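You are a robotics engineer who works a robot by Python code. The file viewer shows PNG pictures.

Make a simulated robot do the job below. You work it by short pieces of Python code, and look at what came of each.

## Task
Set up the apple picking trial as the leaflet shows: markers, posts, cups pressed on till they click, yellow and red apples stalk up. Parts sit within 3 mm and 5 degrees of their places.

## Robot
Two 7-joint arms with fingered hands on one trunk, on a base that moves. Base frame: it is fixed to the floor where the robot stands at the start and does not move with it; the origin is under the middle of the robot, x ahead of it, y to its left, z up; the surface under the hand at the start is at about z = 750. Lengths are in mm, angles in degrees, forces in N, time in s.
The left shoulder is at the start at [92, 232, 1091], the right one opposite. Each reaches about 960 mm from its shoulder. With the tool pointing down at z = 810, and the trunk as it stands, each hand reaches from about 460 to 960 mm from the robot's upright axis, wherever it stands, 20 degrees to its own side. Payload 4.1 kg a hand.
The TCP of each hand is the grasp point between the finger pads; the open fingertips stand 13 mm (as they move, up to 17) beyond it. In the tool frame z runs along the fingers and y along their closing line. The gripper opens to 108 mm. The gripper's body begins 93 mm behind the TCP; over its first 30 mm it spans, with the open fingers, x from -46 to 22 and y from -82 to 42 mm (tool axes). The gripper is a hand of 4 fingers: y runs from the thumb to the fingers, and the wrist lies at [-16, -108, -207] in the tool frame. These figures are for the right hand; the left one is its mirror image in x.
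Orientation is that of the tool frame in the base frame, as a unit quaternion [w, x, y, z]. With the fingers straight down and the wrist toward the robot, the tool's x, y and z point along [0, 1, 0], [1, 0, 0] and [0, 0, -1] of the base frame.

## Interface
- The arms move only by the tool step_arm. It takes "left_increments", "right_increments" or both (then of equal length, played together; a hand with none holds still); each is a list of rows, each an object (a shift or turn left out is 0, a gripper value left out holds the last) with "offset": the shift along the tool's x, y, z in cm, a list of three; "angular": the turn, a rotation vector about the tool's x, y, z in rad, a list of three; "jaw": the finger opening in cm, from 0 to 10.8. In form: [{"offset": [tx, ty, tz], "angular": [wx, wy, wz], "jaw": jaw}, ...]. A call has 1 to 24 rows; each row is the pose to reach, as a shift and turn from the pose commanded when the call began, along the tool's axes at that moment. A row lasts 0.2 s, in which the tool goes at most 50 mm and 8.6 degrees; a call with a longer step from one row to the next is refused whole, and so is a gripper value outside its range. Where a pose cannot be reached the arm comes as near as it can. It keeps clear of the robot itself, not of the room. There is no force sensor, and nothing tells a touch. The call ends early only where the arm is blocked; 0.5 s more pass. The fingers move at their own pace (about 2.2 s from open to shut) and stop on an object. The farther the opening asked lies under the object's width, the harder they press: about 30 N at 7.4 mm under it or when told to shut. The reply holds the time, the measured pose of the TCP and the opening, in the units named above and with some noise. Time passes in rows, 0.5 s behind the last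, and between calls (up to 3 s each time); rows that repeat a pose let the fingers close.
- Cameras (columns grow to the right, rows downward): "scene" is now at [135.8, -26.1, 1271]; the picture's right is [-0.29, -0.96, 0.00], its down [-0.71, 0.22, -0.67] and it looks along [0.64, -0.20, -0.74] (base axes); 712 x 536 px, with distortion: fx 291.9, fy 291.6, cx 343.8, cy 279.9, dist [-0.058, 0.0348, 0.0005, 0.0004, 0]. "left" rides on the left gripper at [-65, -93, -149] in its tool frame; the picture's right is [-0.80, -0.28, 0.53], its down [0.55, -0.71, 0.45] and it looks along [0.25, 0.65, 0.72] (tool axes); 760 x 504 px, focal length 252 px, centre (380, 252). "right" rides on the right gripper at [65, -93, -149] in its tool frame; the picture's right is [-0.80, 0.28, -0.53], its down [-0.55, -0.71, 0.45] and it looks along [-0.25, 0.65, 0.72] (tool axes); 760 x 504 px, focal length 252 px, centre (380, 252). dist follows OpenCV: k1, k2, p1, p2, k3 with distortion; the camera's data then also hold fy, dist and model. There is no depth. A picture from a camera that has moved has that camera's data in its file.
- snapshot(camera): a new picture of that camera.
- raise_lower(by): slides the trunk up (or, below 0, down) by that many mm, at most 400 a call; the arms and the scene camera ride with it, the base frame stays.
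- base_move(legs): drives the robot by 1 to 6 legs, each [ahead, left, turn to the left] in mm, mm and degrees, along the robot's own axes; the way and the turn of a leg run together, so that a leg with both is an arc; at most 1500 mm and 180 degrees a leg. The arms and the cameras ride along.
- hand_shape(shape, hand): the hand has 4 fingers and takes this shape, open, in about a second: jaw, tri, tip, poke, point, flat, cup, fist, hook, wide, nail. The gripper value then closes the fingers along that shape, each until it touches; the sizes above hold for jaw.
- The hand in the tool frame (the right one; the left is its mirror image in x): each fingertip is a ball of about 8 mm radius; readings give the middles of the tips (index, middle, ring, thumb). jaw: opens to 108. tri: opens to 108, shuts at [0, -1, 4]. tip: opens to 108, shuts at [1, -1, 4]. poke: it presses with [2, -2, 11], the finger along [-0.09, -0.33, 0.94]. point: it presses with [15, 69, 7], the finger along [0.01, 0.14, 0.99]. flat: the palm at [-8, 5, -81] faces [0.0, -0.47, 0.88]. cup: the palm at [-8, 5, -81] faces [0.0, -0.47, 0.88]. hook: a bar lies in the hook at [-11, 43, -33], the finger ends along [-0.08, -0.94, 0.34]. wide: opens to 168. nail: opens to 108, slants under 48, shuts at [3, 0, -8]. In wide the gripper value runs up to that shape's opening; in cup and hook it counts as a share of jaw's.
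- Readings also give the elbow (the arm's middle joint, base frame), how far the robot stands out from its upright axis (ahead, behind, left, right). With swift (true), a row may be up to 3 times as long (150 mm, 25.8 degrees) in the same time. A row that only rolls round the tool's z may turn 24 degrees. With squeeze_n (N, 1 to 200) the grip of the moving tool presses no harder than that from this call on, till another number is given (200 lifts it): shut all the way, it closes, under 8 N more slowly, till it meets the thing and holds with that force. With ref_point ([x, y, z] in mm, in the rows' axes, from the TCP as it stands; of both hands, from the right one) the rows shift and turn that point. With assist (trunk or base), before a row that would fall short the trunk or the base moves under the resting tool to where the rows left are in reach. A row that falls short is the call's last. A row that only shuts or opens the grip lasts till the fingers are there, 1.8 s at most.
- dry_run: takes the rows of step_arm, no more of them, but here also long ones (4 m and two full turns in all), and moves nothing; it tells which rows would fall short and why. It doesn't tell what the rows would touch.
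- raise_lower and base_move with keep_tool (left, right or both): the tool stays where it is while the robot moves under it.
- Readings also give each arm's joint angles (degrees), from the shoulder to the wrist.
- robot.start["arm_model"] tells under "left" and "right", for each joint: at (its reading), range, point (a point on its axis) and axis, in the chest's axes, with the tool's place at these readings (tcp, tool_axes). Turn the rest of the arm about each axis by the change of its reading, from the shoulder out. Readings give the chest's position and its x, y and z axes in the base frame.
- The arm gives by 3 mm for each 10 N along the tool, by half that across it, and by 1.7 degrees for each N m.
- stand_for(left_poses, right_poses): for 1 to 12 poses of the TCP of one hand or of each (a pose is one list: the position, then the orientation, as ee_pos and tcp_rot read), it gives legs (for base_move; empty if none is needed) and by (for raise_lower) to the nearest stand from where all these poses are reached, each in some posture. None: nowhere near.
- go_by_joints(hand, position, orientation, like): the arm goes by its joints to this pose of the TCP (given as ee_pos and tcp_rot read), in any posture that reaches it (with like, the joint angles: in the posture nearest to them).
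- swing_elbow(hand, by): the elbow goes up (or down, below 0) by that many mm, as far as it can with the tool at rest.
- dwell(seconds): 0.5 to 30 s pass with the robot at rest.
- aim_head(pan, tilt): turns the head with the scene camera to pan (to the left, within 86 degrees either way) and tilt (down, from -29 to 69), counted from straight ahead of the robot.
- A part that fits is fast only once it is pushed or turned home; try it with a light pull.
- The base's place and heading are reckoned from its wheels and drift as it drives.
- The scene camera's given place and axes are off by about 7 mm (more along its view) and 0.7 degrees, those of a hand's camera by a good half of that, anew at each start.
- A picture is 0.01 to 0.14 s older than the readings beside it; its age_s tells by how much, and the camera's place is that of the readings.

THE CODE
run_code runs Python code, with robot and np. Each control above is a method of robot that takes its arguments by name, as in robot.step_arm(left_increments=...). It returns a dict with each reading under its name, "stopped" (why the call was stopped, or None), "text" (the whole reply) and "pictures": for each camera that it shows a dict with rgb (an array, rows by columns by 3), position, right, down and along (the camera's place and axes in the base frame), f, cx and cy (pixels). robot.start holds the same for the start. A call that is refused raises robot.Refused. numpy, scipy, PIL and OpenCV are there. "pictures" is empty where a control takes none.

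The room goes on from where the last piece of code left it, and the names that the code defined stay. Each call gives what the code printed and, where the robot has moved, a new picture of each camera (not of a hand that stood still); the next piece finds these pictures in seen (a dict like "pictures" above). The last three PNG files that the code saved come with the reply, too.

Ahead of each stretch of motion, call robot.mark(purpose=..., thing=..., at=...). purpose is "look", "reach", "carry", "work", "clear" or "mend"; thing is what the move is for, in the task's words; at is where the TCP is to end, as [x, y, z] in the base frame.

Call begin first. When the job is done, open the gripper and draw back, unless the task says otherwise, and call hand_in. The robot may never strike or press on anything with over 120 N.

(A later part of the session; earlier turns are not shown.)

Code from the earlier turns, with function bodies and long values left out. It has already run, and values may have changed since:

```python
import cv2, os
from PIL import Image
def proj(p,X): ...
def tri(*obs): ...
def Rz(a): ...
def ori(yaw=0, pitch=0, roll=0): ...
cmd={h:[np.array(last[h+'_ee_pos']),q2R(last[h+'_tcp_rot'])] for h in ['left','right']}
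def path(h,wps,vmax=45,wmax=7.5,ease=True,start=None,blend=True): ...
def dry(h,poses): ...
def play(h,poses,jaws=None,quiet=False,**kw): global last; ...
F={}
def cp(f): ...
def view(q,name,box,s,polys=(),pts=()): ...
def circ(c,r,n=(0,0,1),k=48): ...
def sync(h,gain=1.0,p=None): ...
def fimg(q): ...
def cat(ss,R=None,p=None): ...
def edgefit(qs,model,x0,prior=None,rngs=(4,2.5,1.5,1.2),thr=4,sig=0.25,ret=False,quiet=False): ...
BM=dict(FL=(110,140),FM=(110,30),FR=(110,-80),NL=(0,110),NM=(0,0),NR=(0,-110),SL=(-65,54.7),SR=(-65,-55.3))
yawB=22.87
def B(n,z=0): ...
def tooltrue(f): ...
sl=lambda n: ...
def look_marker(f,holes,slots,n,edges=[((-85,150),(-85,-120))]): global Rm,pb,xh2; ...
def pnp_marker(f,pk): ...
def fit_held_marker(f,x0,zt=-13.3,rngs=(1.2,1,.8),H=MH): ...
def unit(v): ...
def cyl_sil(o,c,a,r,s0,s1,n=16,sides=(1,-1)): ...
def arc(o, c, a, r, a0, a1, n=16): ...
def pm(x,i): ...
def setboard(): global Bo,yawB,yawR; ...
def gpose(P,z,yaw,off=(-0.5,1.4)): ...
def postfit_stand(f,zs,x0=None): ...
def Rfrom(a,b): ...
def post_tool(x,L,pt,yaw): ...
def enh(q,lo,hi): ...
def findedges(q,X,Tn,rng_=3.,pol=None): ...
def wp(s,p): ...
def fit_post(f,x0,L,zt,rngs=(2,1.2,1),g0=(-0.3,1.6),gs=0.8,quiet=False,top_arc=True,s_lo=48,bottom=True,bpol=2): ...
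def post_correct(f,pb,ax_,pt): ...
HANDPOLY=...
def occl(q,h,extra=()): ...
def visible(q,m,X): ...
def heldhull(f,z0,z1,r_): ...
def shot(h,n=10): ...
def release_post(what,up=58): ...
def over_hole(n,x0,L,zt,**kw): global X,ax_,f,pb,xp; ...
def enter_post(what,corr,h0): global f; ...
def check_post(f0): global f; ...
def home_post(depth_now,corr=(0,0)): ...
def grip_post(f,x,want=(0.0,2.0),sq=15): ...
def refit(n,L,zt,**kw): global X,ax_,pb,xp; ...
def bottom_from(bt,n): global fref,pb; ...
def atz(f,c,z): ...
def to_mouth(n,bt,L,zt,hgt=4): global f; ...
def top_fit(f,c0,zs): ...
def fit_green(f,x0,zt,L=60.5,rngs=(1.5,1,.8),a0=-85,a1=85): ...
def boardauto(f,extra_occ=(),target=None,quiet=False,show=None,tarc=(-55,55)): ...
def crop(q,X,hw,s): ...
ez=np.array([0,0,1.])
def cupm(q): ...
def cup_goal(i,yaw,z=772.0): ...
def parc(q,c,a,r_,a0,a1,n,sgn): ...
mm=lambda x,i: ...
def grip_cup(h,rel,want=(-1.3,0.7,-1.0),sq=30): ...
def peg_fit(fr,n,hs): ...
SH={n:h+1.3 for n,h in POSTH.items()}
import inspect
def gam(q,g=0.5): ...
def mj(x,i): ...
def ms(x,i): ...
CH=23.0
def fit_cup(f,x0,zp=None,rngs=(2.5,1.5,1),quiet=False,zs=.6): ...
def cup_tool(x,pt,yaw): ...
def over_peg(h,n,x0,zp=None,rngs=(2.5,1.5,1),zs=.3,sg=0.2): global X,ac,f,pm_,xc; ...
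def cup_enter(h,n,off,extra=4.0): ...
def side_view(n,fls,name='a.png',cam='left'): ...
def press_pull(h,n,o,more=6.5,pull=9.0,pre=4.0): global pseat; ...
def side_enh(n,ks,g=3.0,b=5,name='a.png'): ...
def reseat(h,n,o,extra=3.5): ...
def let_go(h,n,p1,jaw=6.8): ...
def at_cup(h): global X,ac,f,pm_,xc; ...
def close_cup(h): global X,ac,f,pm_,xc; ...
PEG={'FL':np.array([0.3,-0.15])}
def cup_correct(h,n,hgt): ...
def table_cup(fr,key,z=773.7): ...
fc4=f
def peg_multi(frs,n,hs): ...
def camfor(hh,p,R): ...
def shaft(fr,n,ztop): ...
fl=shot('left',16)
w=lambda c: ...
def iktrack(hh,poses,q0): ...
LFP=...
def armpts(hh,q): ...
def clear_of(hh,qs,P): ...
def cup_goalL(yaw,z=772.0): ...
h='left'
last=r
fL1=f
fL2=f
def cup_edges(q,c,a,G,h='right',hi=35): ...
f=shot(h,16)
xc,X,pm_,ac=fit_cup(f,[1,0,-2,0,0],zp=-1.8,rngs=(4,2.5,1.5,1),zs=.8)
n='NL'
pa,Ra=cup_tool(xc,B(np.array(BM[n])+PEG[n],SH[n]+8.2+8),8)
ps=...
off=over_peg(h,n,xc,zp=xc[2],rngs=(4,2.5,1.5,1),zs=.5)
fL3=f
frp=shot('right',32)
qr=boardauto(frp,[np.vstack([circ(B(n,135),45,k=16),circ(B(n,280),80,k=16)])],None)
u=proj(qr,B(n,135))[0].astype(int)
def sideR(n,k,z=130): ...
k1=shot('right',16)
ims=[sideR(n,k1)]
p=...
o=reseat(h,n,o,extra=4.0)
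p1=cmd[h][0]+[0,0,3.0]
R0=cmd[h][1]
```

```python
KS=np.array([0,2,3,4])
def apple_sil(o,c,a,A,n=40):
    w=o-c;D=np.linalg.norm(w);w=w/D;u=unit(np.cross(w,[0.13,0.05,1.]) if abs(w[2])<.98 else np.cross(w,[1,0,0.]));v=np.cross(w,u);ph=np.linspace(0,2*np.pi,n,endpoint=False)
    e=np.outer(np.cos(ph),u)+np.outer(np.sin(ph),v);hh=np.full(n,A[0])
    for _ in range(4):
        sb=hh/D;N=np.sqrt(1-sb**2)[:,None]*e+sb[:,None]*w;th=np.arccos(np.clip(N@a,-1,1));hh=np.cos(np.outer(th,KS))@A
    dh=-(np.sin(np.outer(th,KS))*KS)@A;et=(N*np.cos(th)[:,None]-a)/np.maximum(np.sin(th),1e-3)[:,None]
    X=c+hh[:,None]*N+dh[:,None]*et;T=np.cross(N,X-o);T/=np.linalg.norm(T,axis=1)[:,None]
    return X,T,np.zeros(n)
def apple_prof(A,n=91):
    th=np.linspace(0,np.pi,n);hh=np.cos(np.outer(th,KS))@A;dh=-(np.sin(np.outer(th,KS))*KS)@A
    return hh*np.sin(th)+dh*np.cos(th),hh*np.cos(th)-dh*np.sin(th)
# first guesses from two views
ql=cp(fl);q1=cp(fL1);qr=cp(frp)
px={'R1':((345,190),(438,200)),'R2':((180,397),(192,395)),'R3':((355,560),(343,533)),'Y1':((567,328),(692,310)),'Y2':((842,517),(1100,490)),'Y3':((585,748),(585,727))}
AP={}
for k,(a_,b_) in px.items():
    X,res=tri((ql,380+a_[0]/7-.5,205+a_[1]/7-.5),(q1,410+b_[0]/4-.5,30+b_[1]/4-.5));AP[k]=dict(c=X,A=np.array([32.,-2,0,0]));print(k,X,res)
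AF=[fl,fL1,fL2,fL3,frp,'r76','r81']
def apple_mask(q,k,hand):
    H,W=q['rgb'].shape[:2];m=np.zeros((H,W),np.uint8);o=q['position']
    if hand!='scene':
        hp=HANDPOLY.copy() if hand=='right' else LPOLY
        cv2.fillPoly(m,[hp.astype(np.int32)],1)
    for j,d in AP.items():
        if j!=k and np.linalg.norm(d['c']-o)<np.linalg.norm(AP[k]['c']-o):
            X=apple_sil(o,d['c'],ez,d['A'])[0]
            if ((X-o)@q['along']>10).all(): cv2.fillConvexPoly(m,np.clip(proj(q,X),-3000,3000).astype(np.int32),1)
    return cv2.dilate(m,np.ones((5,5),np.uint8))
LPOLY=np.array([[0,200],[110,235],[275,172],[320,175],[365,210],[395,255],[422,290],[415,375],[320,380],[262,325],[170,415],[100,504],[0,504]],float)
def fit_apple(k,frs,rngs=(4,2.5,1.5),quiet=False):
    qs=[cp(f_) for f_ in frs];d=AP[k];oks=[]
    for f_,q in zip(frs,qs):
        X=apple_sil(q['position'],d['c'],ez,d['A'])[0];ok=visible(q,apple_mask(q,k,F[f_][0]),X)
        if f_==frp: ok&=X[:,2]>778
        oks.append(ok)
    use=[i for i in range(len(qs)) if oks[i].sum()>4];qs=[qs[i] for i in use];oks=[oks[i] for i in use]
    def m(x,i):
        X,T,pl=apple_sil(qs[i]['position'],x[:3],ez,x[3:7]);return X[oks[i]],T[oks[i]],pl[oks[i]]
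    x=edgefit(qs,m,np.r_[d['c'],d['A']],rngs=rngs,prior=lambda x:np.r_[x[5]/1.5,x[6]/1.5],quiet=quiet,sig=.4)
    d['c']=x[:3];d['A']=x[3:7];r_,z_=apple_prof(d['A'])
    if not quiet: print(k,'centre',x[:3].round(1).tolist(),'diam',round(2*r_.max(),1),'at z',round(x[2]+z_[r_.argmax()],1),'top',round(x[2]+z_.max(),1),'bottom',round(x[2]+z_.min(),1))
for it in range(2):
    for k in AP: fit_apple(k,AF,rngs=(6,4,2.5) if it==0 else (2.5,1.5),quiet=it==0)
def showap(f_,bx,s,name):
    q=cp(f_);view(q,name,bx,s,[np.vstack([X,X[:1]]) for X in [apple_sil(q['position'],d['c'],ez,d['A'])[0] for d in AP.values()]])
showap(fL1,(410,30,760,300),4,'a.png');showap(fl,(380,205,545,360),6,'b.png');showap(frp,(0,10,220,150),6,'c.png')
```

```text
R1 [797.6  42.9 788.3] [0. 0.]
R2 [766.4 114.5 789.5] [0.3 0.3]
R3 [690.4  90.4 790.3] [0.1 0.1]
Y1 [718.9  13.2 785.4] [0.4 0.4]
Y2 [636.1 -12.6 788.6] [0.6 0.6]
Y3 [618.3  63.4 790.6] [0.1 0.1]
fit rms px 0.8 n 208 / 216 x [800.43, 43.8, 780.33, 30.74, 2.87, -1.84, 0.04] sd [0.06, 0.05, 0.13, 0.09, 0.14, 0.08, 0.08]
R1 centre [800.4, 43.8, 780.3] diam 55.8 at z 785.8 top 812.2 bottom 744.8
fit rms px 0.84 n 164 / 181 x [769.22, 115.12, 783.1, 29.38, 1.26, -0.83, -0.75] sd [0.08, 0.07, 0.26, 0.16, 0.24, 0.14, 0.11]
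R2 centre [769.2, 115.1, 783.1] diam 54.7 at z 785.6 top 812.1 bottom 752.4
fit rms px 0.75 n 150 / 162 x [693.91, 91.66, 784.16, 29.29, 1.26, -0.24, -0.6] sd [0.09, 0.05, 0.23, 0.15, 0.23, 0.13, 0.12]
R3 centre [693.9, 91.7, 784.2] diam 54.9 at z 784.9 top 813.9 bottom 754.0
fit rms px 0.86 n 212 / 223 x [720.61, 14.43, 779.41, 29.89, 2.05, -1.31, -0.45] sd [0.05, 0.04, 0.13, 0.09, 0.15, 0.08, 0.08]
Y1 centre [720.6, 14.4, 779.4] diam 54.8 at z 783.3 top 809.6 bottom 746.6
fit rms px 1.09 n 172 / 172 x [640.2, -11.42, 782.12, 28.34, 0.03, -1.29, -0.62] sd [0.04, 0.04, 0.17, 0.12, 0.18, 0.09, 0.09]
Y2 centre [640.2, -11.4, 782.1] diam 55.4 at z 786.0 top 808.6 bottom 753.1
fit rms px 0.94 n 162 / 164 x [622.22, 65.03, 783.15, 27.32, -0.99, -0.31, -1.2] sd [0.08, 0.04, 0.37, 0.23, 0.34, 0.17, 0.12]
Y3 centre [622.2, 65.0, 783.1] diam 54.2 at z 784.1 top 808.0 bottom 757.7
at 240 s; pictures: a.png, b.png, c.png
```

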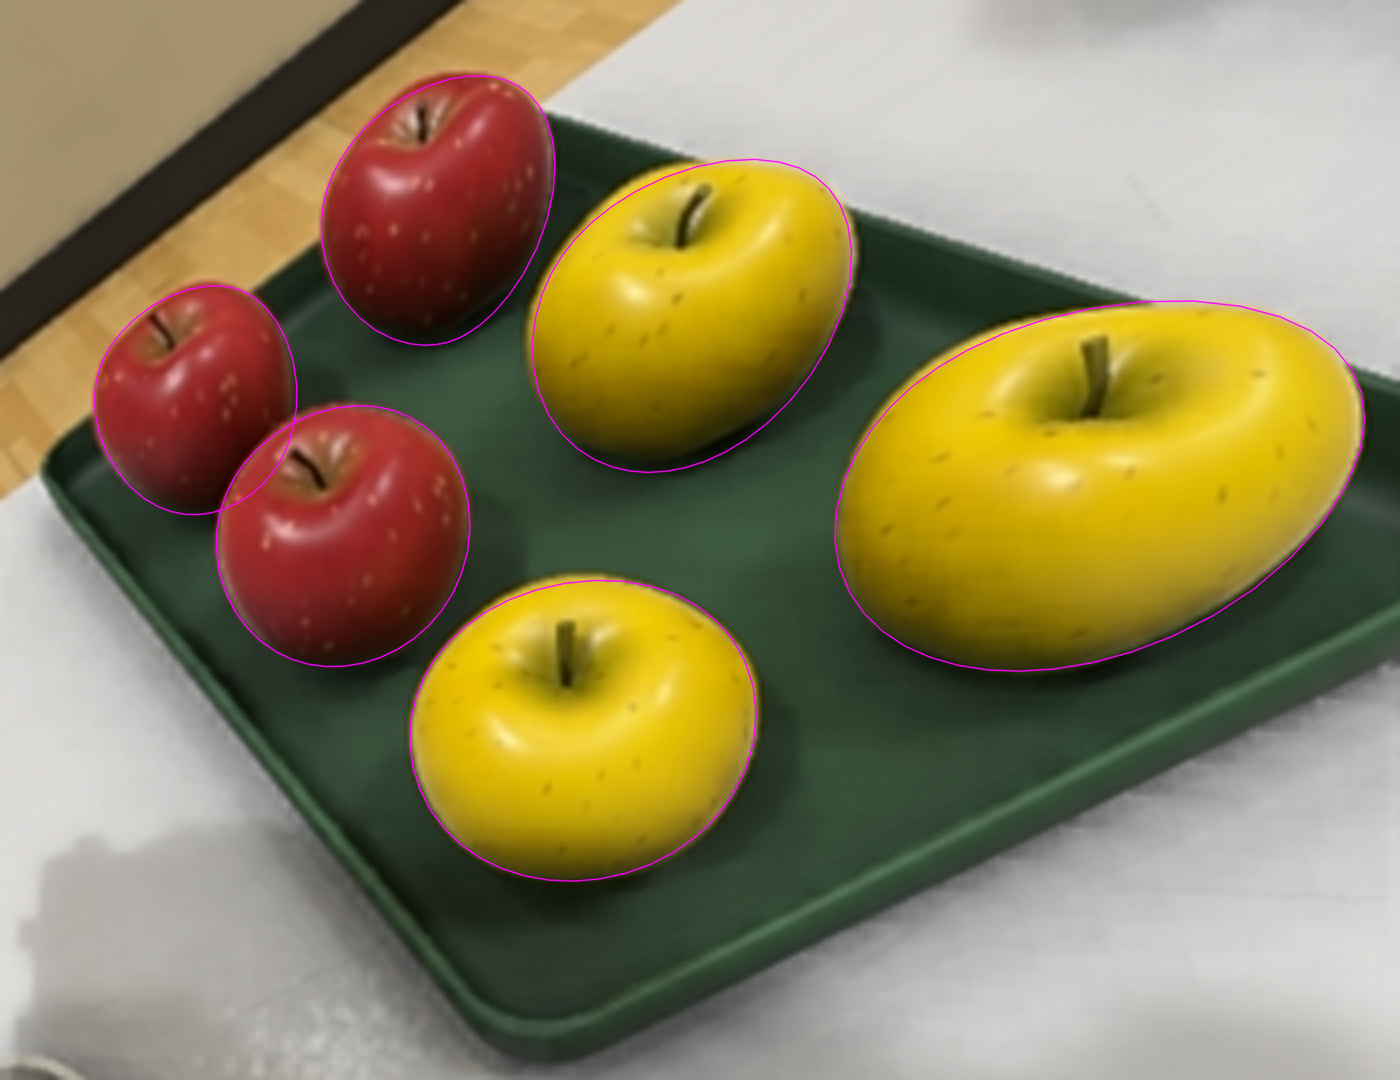

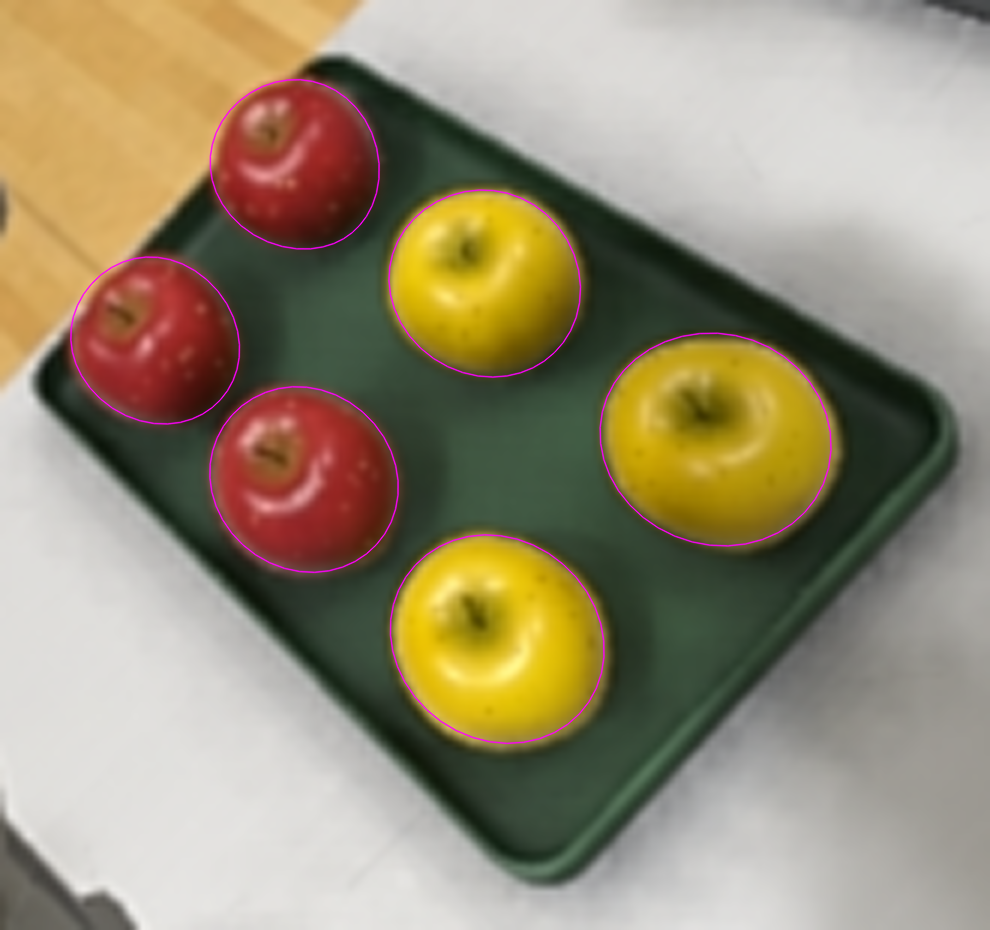

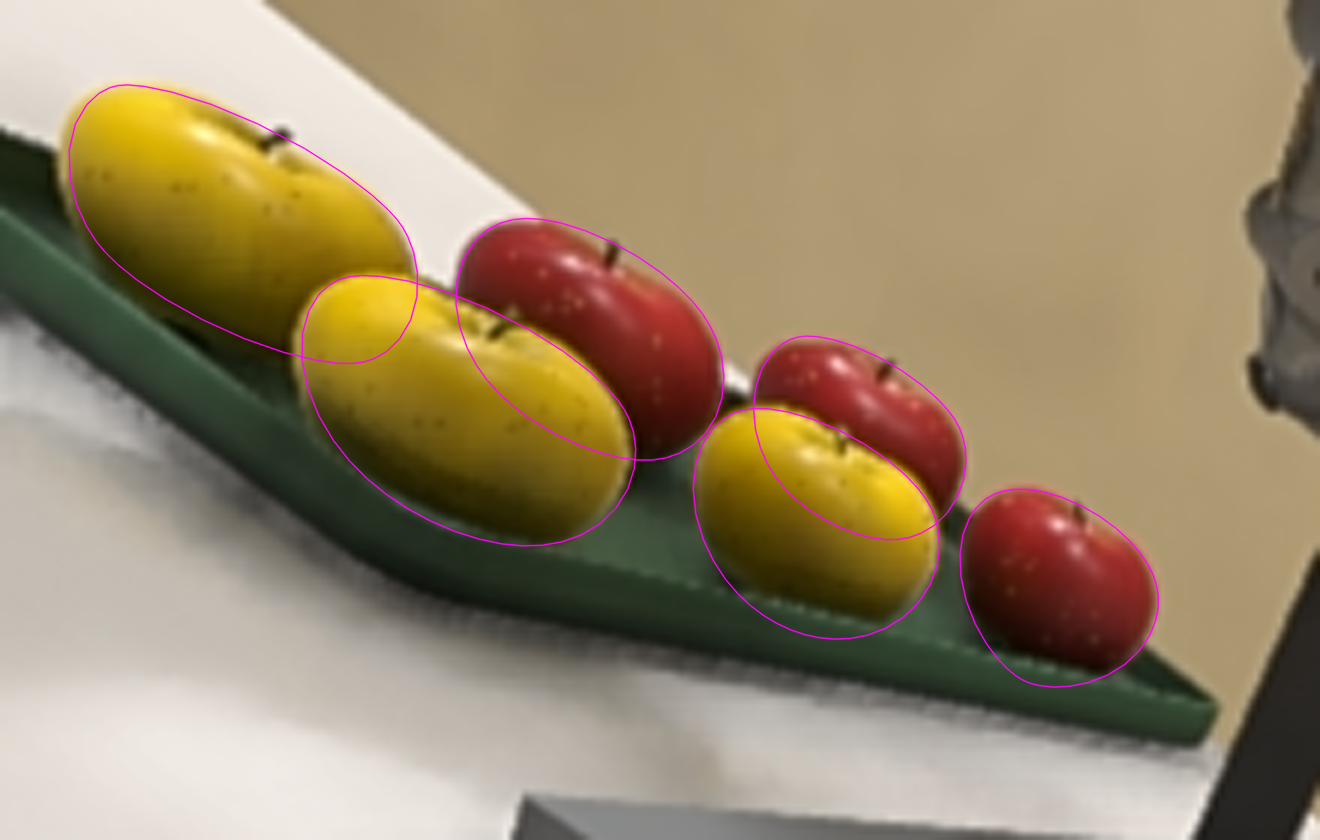

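```python
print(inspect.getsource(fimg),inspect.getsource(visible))
def colq(q,col):
    q=dict(q);a=q.get('f32',q['rgb'].astype(np.float32));r_,g_,b_=a[...,0],a[...,1],a[...,2]
    q['f32']=(np.sqrt(a/255.)*255).astype(np.float32);return q
AF=[fl,fL1,fL2,fL3,frp,'r76','r81',fc4 if False else 'r92']
AF=[k for k in AF if k in F];print([(k,np.round(cp(k)['position']).tolist()) for k in AF])
def fit_group(ks,frs,rngs):
    qs=[colq(cp(f_),0) for f_ in frs];oks=[]
    for f_,q in zip(frs,qs):
        o_=[]
        for k in ks:
            X=apple_sil(q['position'],AP[k]['c'],ez,AP[k]['A'])[0];ok=visible(q,apple_mask(q,k,F[f_][0]),X)
            if q['position'][1]<-300: ok&=X[:,2]>776
            o_.append(ok)
        oks.append(np.concatenate(o_))
    use=[i for i in range(len(qs)) if oks[i].sum()>8];qs=[qs[i] for i in use];oks=[oks[i] for i in use];nk=len(ks)
    def unp(x): return [(np.r_[x[3*j:3*j+2],x[3*nk+4]+x[3*j+2]*(x[3*nk]+x[3*nk+1]-x[3*nk+2]+x[3*nk+3])],x[3*j+2]*x[3*nk:3*nk+4]) for j in range(nk)]
    def m(x,i):
        sh=x[3*nk+5+3*i:3*nk+8+3*i];X,T,pl=cat([apple_sil(qs[i]['position'],c+sh,ez,A) for c,A in unp(x)]);return X[oks[i]],T[oks[i]],pl[oks[i]]
    x0=np.r_[np.concatenate([np.r_[AP[k]['c'][:2],1] for k in ks]),AP[ks[1]]['A'],754.5,np.zeros(3*len(qs))]
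    x=edgefit(qs,m,x0,rngs=rngs,prior=lambda x:np.r_[(x[2:3*nk:3]-1)/.03,(x[3*nk+4]-754.5)/.4,x[3*nk+5:]/.7,x[3*nk+2:3*nk+4]/1.5],sig=.5)
    for k,(c,A) in zip(ks,unp(x)):
        AP[k].update(c=c,A=A);r_,z_=apple_prof(A);AP[k]['eq']=c[2]+z_[r_.argmax()];AP[k]['bot']=c[2]+z_.min()
        print(k,c.round(1).tolist(),'diam',round(2*r_.max(),1),'at',round(AP[k]['eq'],1),'top',round(c[2]+z_.max(),1),'bottom',round(c[2]+z_.min(),1),'r at 9.5:',round(float(np.interp(9.5,(z_-z_.min())[::-1],r_[::-1])),1))
fit_group(['R1','R2','R3'],AF,(4,2.5,1.5));fit_group(['Y1','Y2','Y3'],AF,(4,2.5,1.5))
def showap(f_,bx,s,name):
    q=cp(f_);view(q,name,bx,s,[np.vstack([X,X[:1]]) for X in [apple_sil(q['position'],d['c'],ez,d['A'])[0] for d in AP.values()]],pts=[np.r_[d['c'][:2],z] for d in AP.values() for z in (803,808,813)])
showap(fL1,(410,30,760,300),4,'a.png');showap(fl,(380,205,545,360),6,'b.png');showap(frp,(0,10,220,150),6,'c.png')
```

```text
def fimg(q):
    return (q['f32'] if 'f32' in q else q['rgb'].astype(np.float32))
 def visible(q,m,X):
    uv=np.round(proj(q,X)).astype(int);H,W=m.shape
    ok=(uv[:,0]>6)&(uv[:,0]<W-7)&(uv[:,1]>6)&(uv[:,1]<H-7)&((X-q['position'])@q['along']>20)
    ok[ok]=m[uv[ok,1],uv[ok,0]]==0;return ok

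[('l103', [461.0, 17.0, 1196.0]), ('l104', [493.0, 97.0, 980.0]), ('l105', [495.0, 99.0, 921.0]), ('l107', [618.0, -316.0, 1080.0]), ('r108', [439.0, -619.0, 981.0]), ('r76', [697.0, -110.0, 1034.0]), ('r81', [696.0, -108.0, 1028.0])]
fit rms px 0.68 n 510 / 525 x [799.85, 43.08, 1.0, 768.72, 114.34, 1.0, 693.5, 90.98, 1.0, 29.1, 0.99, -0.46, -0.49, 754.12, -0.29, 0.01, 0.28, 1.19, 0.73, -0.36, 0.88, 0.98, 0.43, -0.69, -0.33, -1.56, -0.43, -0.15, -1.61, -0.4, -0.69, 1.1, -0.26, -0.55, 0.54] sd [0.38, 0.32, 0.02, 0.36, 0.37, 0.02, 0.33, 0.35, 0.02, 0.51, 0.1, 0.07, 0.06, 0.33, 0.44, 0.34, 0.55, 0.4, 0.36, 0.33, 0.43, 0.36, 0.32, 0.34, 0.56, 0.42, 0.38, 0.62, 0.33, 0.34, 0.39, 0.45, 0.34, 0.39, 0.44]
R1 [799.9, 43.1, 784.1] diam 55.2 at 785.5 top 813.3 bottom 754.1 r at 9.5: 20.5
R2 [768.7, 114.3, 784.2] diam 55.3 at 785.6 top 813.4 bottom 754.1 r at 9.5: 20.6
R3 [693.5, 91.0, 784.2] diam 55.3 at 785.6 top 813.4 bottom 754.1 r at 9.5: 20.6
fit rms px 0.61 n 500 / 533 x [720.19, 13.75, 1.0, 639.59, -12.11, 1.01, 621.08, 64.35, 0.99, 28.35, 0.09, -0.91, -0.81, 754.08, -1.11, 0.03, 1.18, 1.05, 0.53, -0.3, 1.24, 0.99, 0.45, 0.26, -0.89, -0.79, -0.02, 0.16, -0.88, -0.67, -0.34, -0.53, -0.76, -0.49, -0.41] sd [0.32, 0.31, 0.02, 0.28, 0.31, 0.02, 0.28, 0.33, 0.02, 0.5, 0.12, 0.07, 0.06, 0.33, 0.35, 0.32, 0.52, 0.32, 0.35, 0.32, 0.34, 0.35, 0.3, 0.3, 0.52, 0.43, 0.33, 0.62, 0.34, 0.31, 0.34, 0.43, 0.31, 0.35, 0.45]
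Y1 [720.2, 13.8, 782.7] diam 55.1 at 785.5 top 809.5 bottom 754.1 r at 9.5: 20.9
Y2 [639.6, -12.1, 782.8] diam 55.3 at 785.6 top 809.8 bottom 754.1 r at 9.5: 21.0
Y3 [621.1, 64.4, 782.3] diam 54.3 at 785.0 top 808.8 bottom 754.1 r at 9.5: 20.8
at 240 s; pictures: a.png, b.png, c.png
```

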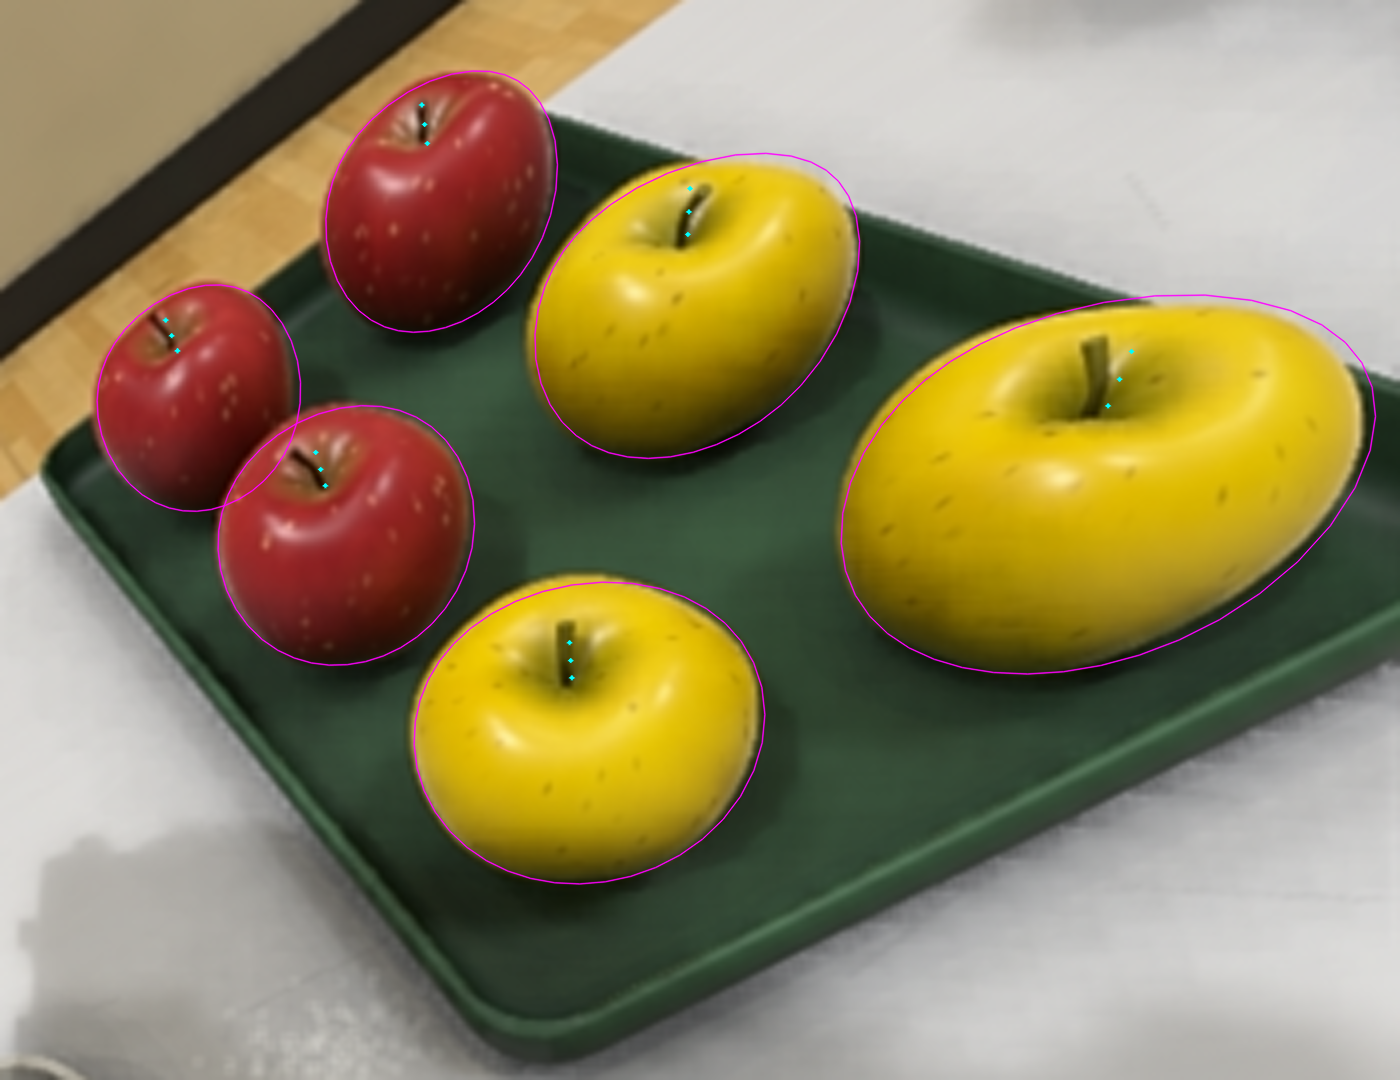

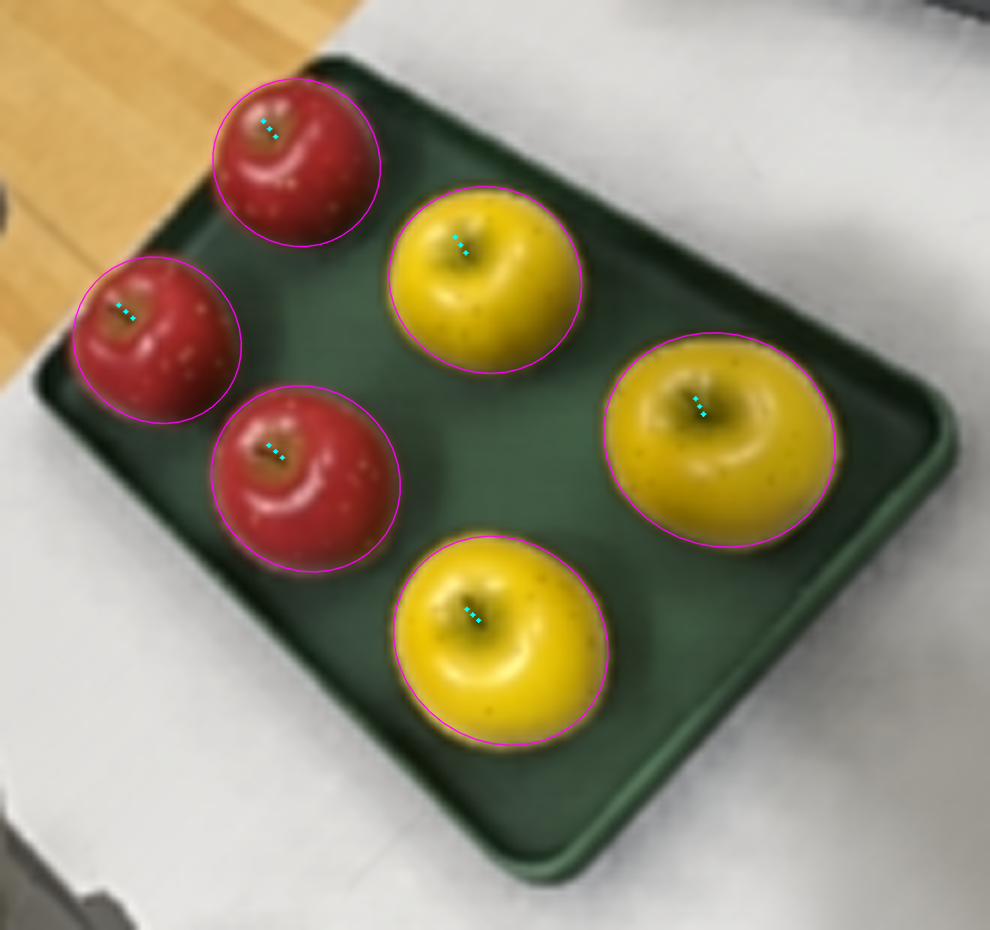

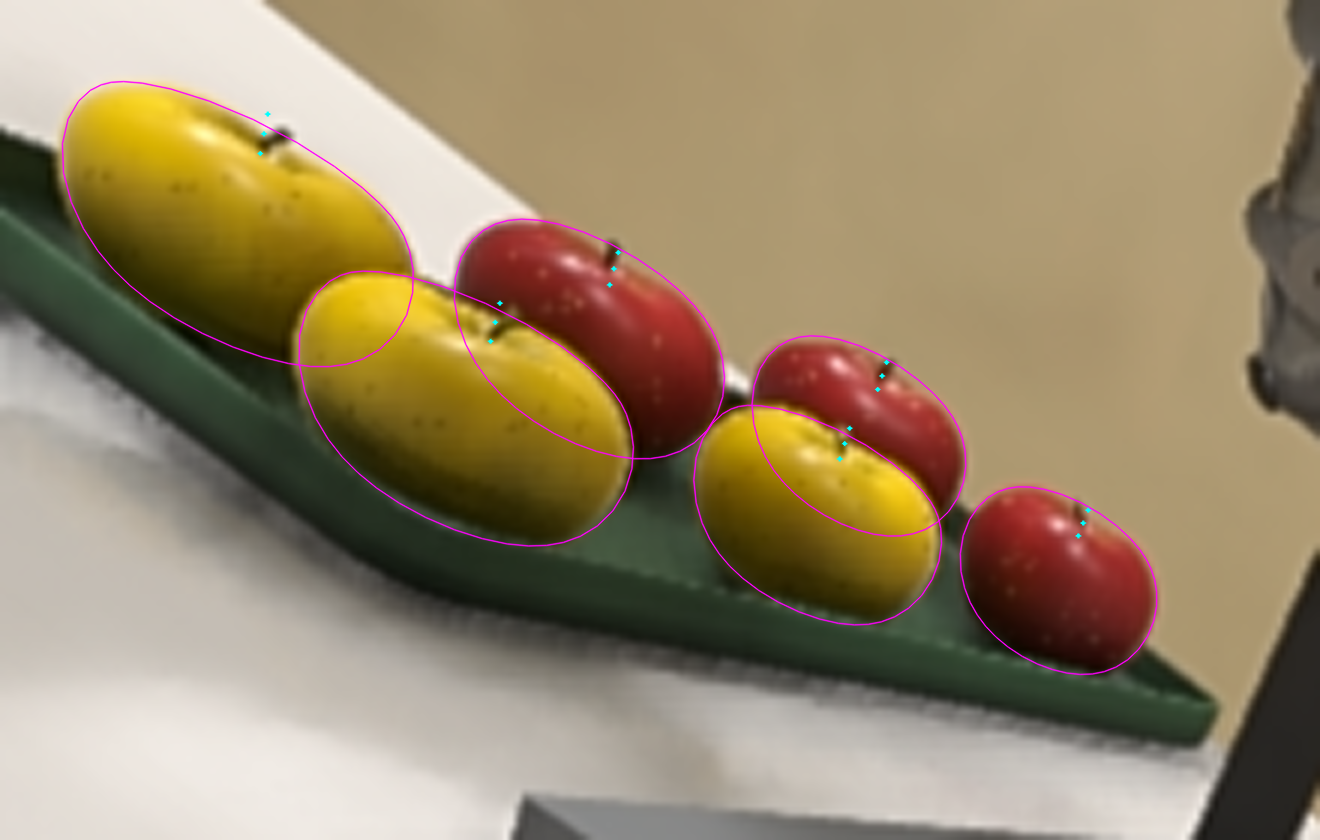

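```python
def cupc(n): return B(n,SH[n]+CH)
def apple_goal(k,yaw,off=(0.3,0.3)): return gpose(AP[k]['c'],AP[k]['eq']+4.0,yaw,off)
def place_goal(k,n,yaw,up=0,off=(0.3,0.3)): return gpose(cupc(n),cupc(n)[2]-9.5+AP[k]['eq']-AP[k]['bot']+4+up,yaw,off)
plan=[('Y1','FR'),('R1','FM'),('R2','FL'),('R3','NR'),('Y2','NM'),('Y3','NL')]
left_=set(AP)
for k,n_ in plan:
    left_.discard(k)
    for yw in (-20,-10,0):
        g,Rg=apple_goal(k,yw);pa,Ra=place_goal(k,n_,yw)
        tips=np.array([[-10,44,4],[10,44,4],[5,-44,3],[-10,52,-15],[10,52,-15],[6,-50,-15]])@Rg.T+g
        cl=min([np.linalg.norm(tips-AP[j]['c'],axis=1).min()-28-9 for j in left_]+[99])
        ps=[(p1+[0,0,40],R0),(g+[0,0,110],Rg),(g,Rg),(g+[0,0,110],Rg),(pa+[0,0,70],Ra),(pa,Ra)]
        full=path(h,[(p_,R_) for p_,R_ in ps]);qq=iktrack(h,full,last['left_joint angles'])
        print(k,n_,yw,'tips clear',round(cl),'leaflet',round(clear_of(h,qq[::2],LFP)),dry(h,ps)['text'][:150].split('\n')[0],qq[-1].round().tolist())
```

```text
Y1 FR -20 tips clear 13 leaflet 70 every row is in reach [79.0, 13.0, -67.0, 29.0, -109.0, 47.0, -167.0]
Y1 FR -10 tips clear 7 leaflet 77 every row is in reach [80.0, 12.0, -66.0, 31.0, -119.0, 51.0, -151.0]
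Y1 FR 0 tips clear 3 leaflet 80 every row is in reach [81.0, 10.0, -65.0, 30.0, -127.0, 55.0, -138.0]
R1 FM -20 tips clear 16 leaflet 36 left hand would fall short: row 2, 3, 4, 5 (row 2: joint 7 at its end (1 is at the shoulder); short by 46.0 mm and 4.0 degrees; another posture of the [74.0, 33.0, -71.0, 58.0, -112.0, 48.0, -156.0]
R1 FM -10 tips clear 23 leaflet 47 left hand would fall short: row 3, 4 (row 3: joint 7 at its end (1 is at the shoulder); short by 86.0 mm and 0.0 degrees; another posture of the arm r [74.0, 32.0, -70.0, 60.0, -121.0, 54.0, -140.0]
R1 FM 0 tips clear 31 leaflet 56 every row is in reach [75.0, 31.0, -69.0, 61.0, -127.0, 60.0, -128.0]
R2 FL -20 tips clear 19 leaflet 46 left hand would fall short: row 2, 3, 4, 5 (row 2: joint 7 at its end (1 is at the shoulder); short by 75.0 mm and 5.0 degrees; another posture of the [72.0, 51.0, -71.0, 76.0, -108.0, 50.0, -155.0]
R2 FL -10 tips clear 11 leaflet 59 left hand would fall short: row 2, 3, 4 (row 2: joint 7 at its end (1 is at the shoulder); short by 28.0 mm and 2.0 degrees; another posture of the ar [72.0, 50.0, -70.0, 78.0, -117.0, 55.0, -140.0]
R2 FL 0 tips clear 5 leaflet 70 every row is in reach [73.0, 48.0, -68.0, 80.0, -124.0, 62.0, -127.0]
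R3 NR -20 tips clear 20 leaflet 62 left hand would fall short: row 2, 3, 4, 5 (row 2: joint 7 at its end (1 is at the shoulder); short by 36.0 mm and 3.0 degrees; another posture of the [86.0, 19.0, -71.0, 58.0, -117.0, 60.0, -139.0]
R3 NR -10 tips clear 12 leaflet 76 every row is in reach [86.0, 17.0, -69.0, 58.0, -124.0, 66.0, -128.0]
R3 NR 0 tips clear 5 leaflet 84 every row is in reach [86.0, 15.0, -68.0, 57.0, -129.0, 73.0, -118.0]
Y2 NM -20 tips clear 24 leaflet 78 every row is in reach [77.0, 34.0, -70.0, 80.0, -123.0, 61.0, -133.0]
Y2 NM -10 tips clear 32 leaflet 79 every row is in reach [77.0, 33.0, -69.0, 81.0, -128.0, 68.0, -122.0]
Y2 NM 0 tips clear 39 leaflet 78 every row is in reach [77.0, 30.0, -68.0, 81.0, -132.0, 75.0, -112.0]
Y3 NL -20 tips clear 99 leaflet 59 every row is in reach [75.0, 52.0, -69.0, 97.0, -118.0, 61.0, -134.0]
Y3 NL -10 tips clear 99 leaflet 68 every row is in reach [75.0, 50.0, -67.0, 98.0, -123.0, 69.0, -122.0]
Y3 NL 0 tips clear 99 leaflet 70 every row is in reach [76.0, 47.0, -67.0, 99.0, -127.0, 77.0, -111.0]
at 240 s; pictures: scene
```

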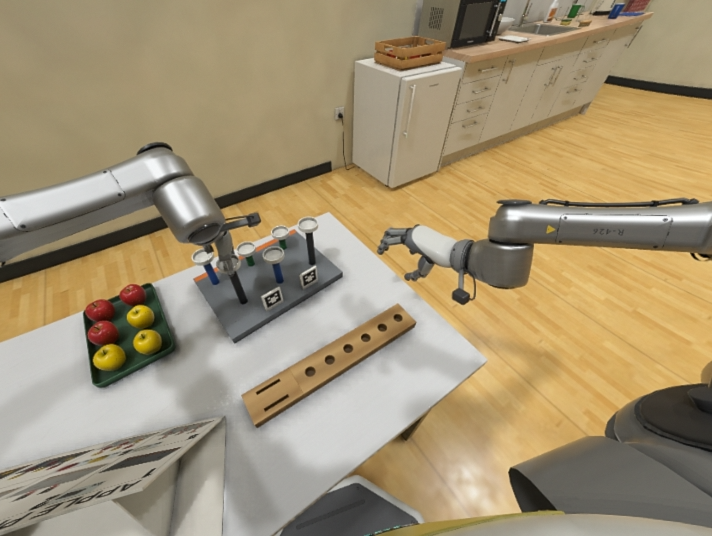

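```python
def reach_path(p1,R0,g,Rg,via=()):
    return path(h,[(p1+[0,0,25],None,20)]+list(via)+[(g+[0,-10,72],Rg,45),(g+[0,0,42],Rg,30),(g,Rg,15)],start=(p1,R0))
def held_fit(k,x0,frs,zp=None,zs=1.0,rngs=(4,2.5,1.5),masks=None,zmin=None):
    qs=[colq(cp(f_),0) for f_ in frs];A=AP[k]['A'];oks=[]
    for i,(f_,q) in enumerate(zip(frs,qs)):
        X=apple_sil(q['position'],x0,ez,A,72)[0];oks.append(visible(q,masks[i],X))
    def m(x,i):
        X,T,pl=apple_sil(qs[i]['position'],x[:3],ez,A,72);return X[oks[i]],T[oks[i]],pl[oks[i]]
    x=edgefit(qs,m,x0,rngs=rngs,prior=(lambda x:(x[2]-zp)/zs) if zp is not None else None,sig=.5)
    return x,[m(x,i)[0] for i in range(len(qs))]
def handmask(f_):
    # the grey hand, found by colour inside its rough outline
    q=cp(f_);a=q['f32'];m=np.zeros(a.shape[:2],np.uint8);cv2.fillPoly(m,[LPOLY.astype(np.int32)],1);return m
k='Y1';g,Rg=apple_goal(k,-15)
ps=reach_path(p1,R0,g,Rg,[(p1+[2,18,38],None,35),(p1+[8,95,30],ori(0),45)])
d=dry(h,ps)['text'];print(len(ps),d[:80]);assert d.startswith('every')
let_go(h,n,p1,jaw=7.0)
robot.mark(purpose='reach',thing='first yellow apple',at=g.tolist())
play(h,ps);print(round(clear_of(h,[last['left_joint angles']],LFP)),last['left_fingertips'])
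f=shot(h,16);sync(h,0.3,F[f][1]);q=cp(f)
view(q,'a.png',(315,235,465,385),7,[apple_sil(q['position'],AP[k]['c'],ez,AP[k]['A'])[0]])
```

```text
13 every row is in reach
left fingertips at the last pose, as now bent (base frame)
left t 245.6 pos [719.7  15.5 790.5] err [-0.1  2.   1. ] rot err [ 0.2 -0.1  0. ] grip 69.8 q [  52.3   66.5  -68.3   81.3 -107.9   34.4 -162.7] elbow [353.8, 214.5, 1123.5] stopped None
56 [[-10.3, 43.6, 5.7], [9.3, 43.1, 3.7], [27.1, -8.2, -59.7], [4.9, -43.0, 1.7]]
left tool [719.5  16.5 789.1] d [-0.4  3.  -0.4] drot [0.22, -0.22, 0.07]
at 246 s; pictures: scene, left, a.png
```

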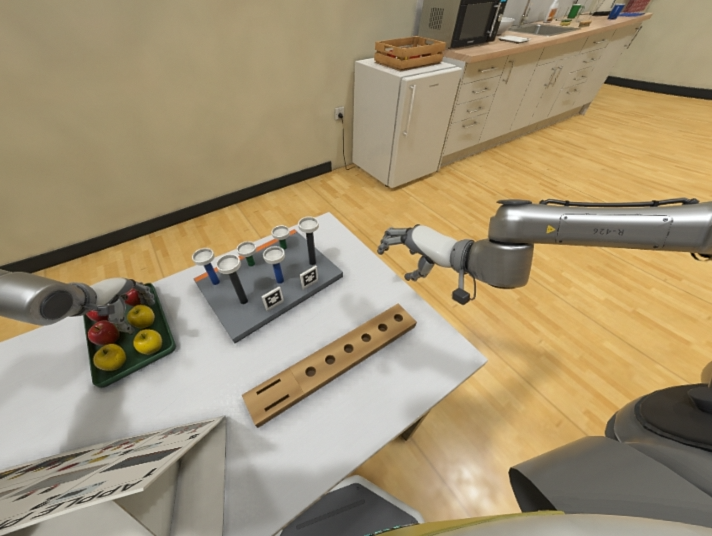

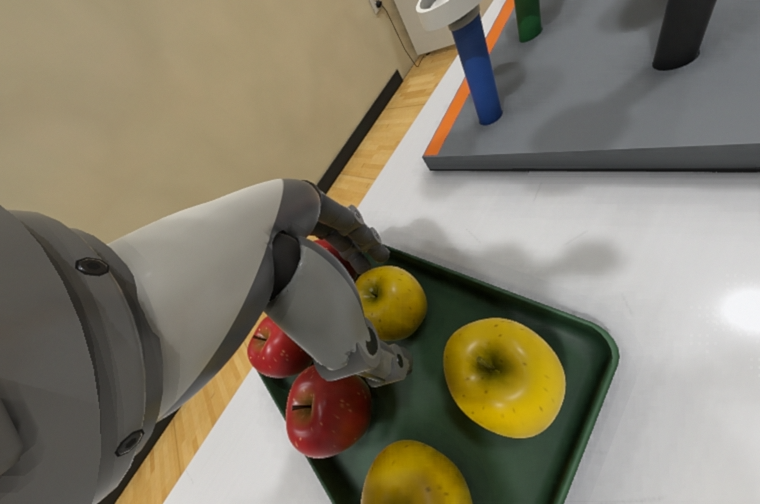

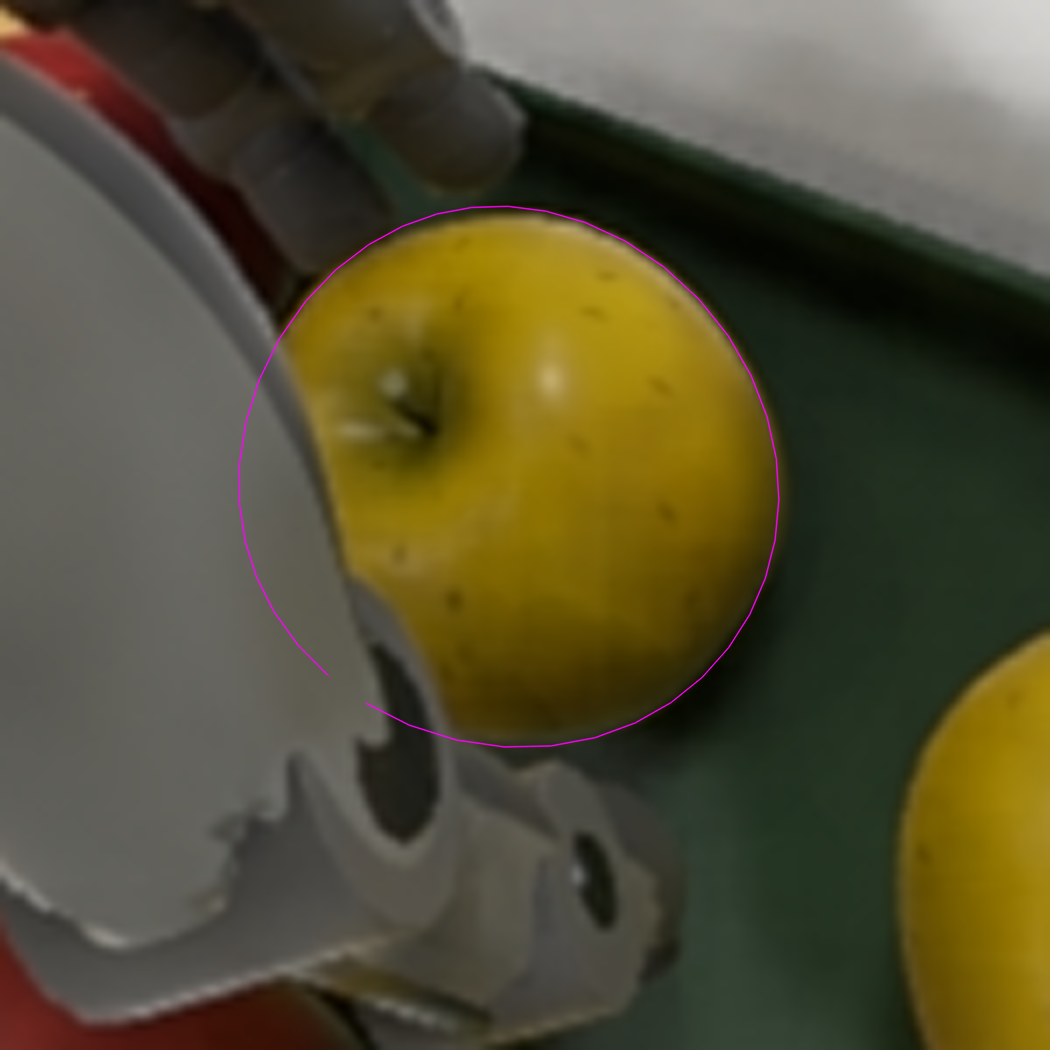

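```python
def thumbmask(closed):
    m=np.zeros((504,760),np.uint8)
    P=[(280,230),(340,250),(360,278),(370,312),(380,322),(410,322),(414,385),(280,390)] if closed else [(280,230),(340,250),(360,278),(370,312),(380,325),(384,340),(414,345),(414,390),(280,390)]
    cv2.fillPoly(m,[np.array(P,np.int32)],1);return m
def apple_in_hand(k,f_,rel,closed,zs=.5,name='a.png'):
    tp,tR=tooltrue(f_);x0=tp+tR@np.array(rel,float)
    x,Xs=held_fit(k,x0,[f_],zp=x0[2],zs=zs,masks=[thumbmask(closed)])
    rel=tR.T@(x-tp);print('apple in tool',rel.round(2).tolist(),'base',x.round(1).tolist())
    return rel,x,view(cp(f_),name,(330,245,450,365),7,pts=list(Xs[0])+[x+[0,0,803-AP[k]['c'][2]]])
def take_apple(k):
    global f,rel,ca
    tp,tR=tooltrue(f);rel,ca,im1=apple_in_hand(k,f,tR.T@(AP[k]['c']-tp),False,name=None)
    want=np.array([0.3,0.5,AP[k]['eq']-AP[k]['c'][2]+4]);dlt=rel-want;dlt[2]*=.5
    p0=cmd[h][0]+cmd[h][1]@dlt;R0=cmd[h][1];print('shift',dlt.round(1).tolist())
    rows=[(p0,R0),(p0,R0)];js=[6.4,0.0]
    r=play(h,rows,js,squeeze_n=12);print(r['left_fingertips'])
    f=shot(h,16);rel,ca,im2=apple_in_hand(k,f,rel-dlt,True,name=None)
    Image.fromarray(np.hstack([im1,im2])).save('a.png')
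take_apple(k)
```

```text
fit rms px 0.51 n 43 / 44 x [720.56, 13.79, 781.68] sd [0.25, 0.09, 0.38]
apple in tool [-2.39, 1.74, 7.37] base [720.6, 13.8, 781.7]
shift [-2.7, 1.2, 0.3]
left t 247.0 pos [720.9   9.5 788.4] err [ 0.7 -2.  -0.6] rot err [ 0.2 -0.   0. ] grip 47.5 q [  52.5   66.1  -68.3   81.3 -108.5   34.6 -161.9] elbow [352.3, 218.7, 1120.5] stopped None
[[-9.8, 26.1, 4.8], [9.2, 31.9, 4.8], [27.1, -8.2, -59.7], [4.1, -35.4, 3.3]]
fit rms px 0.61 n 37 / 37 x [719.05, 14.54, 781.26] sd [0.32, 0.1, 0.44]
apple in tool [2.07, -1.13, 7.43] base [719.0, 14.5, 781.3]
at 247 s; pictures: scene, left, a.png
```

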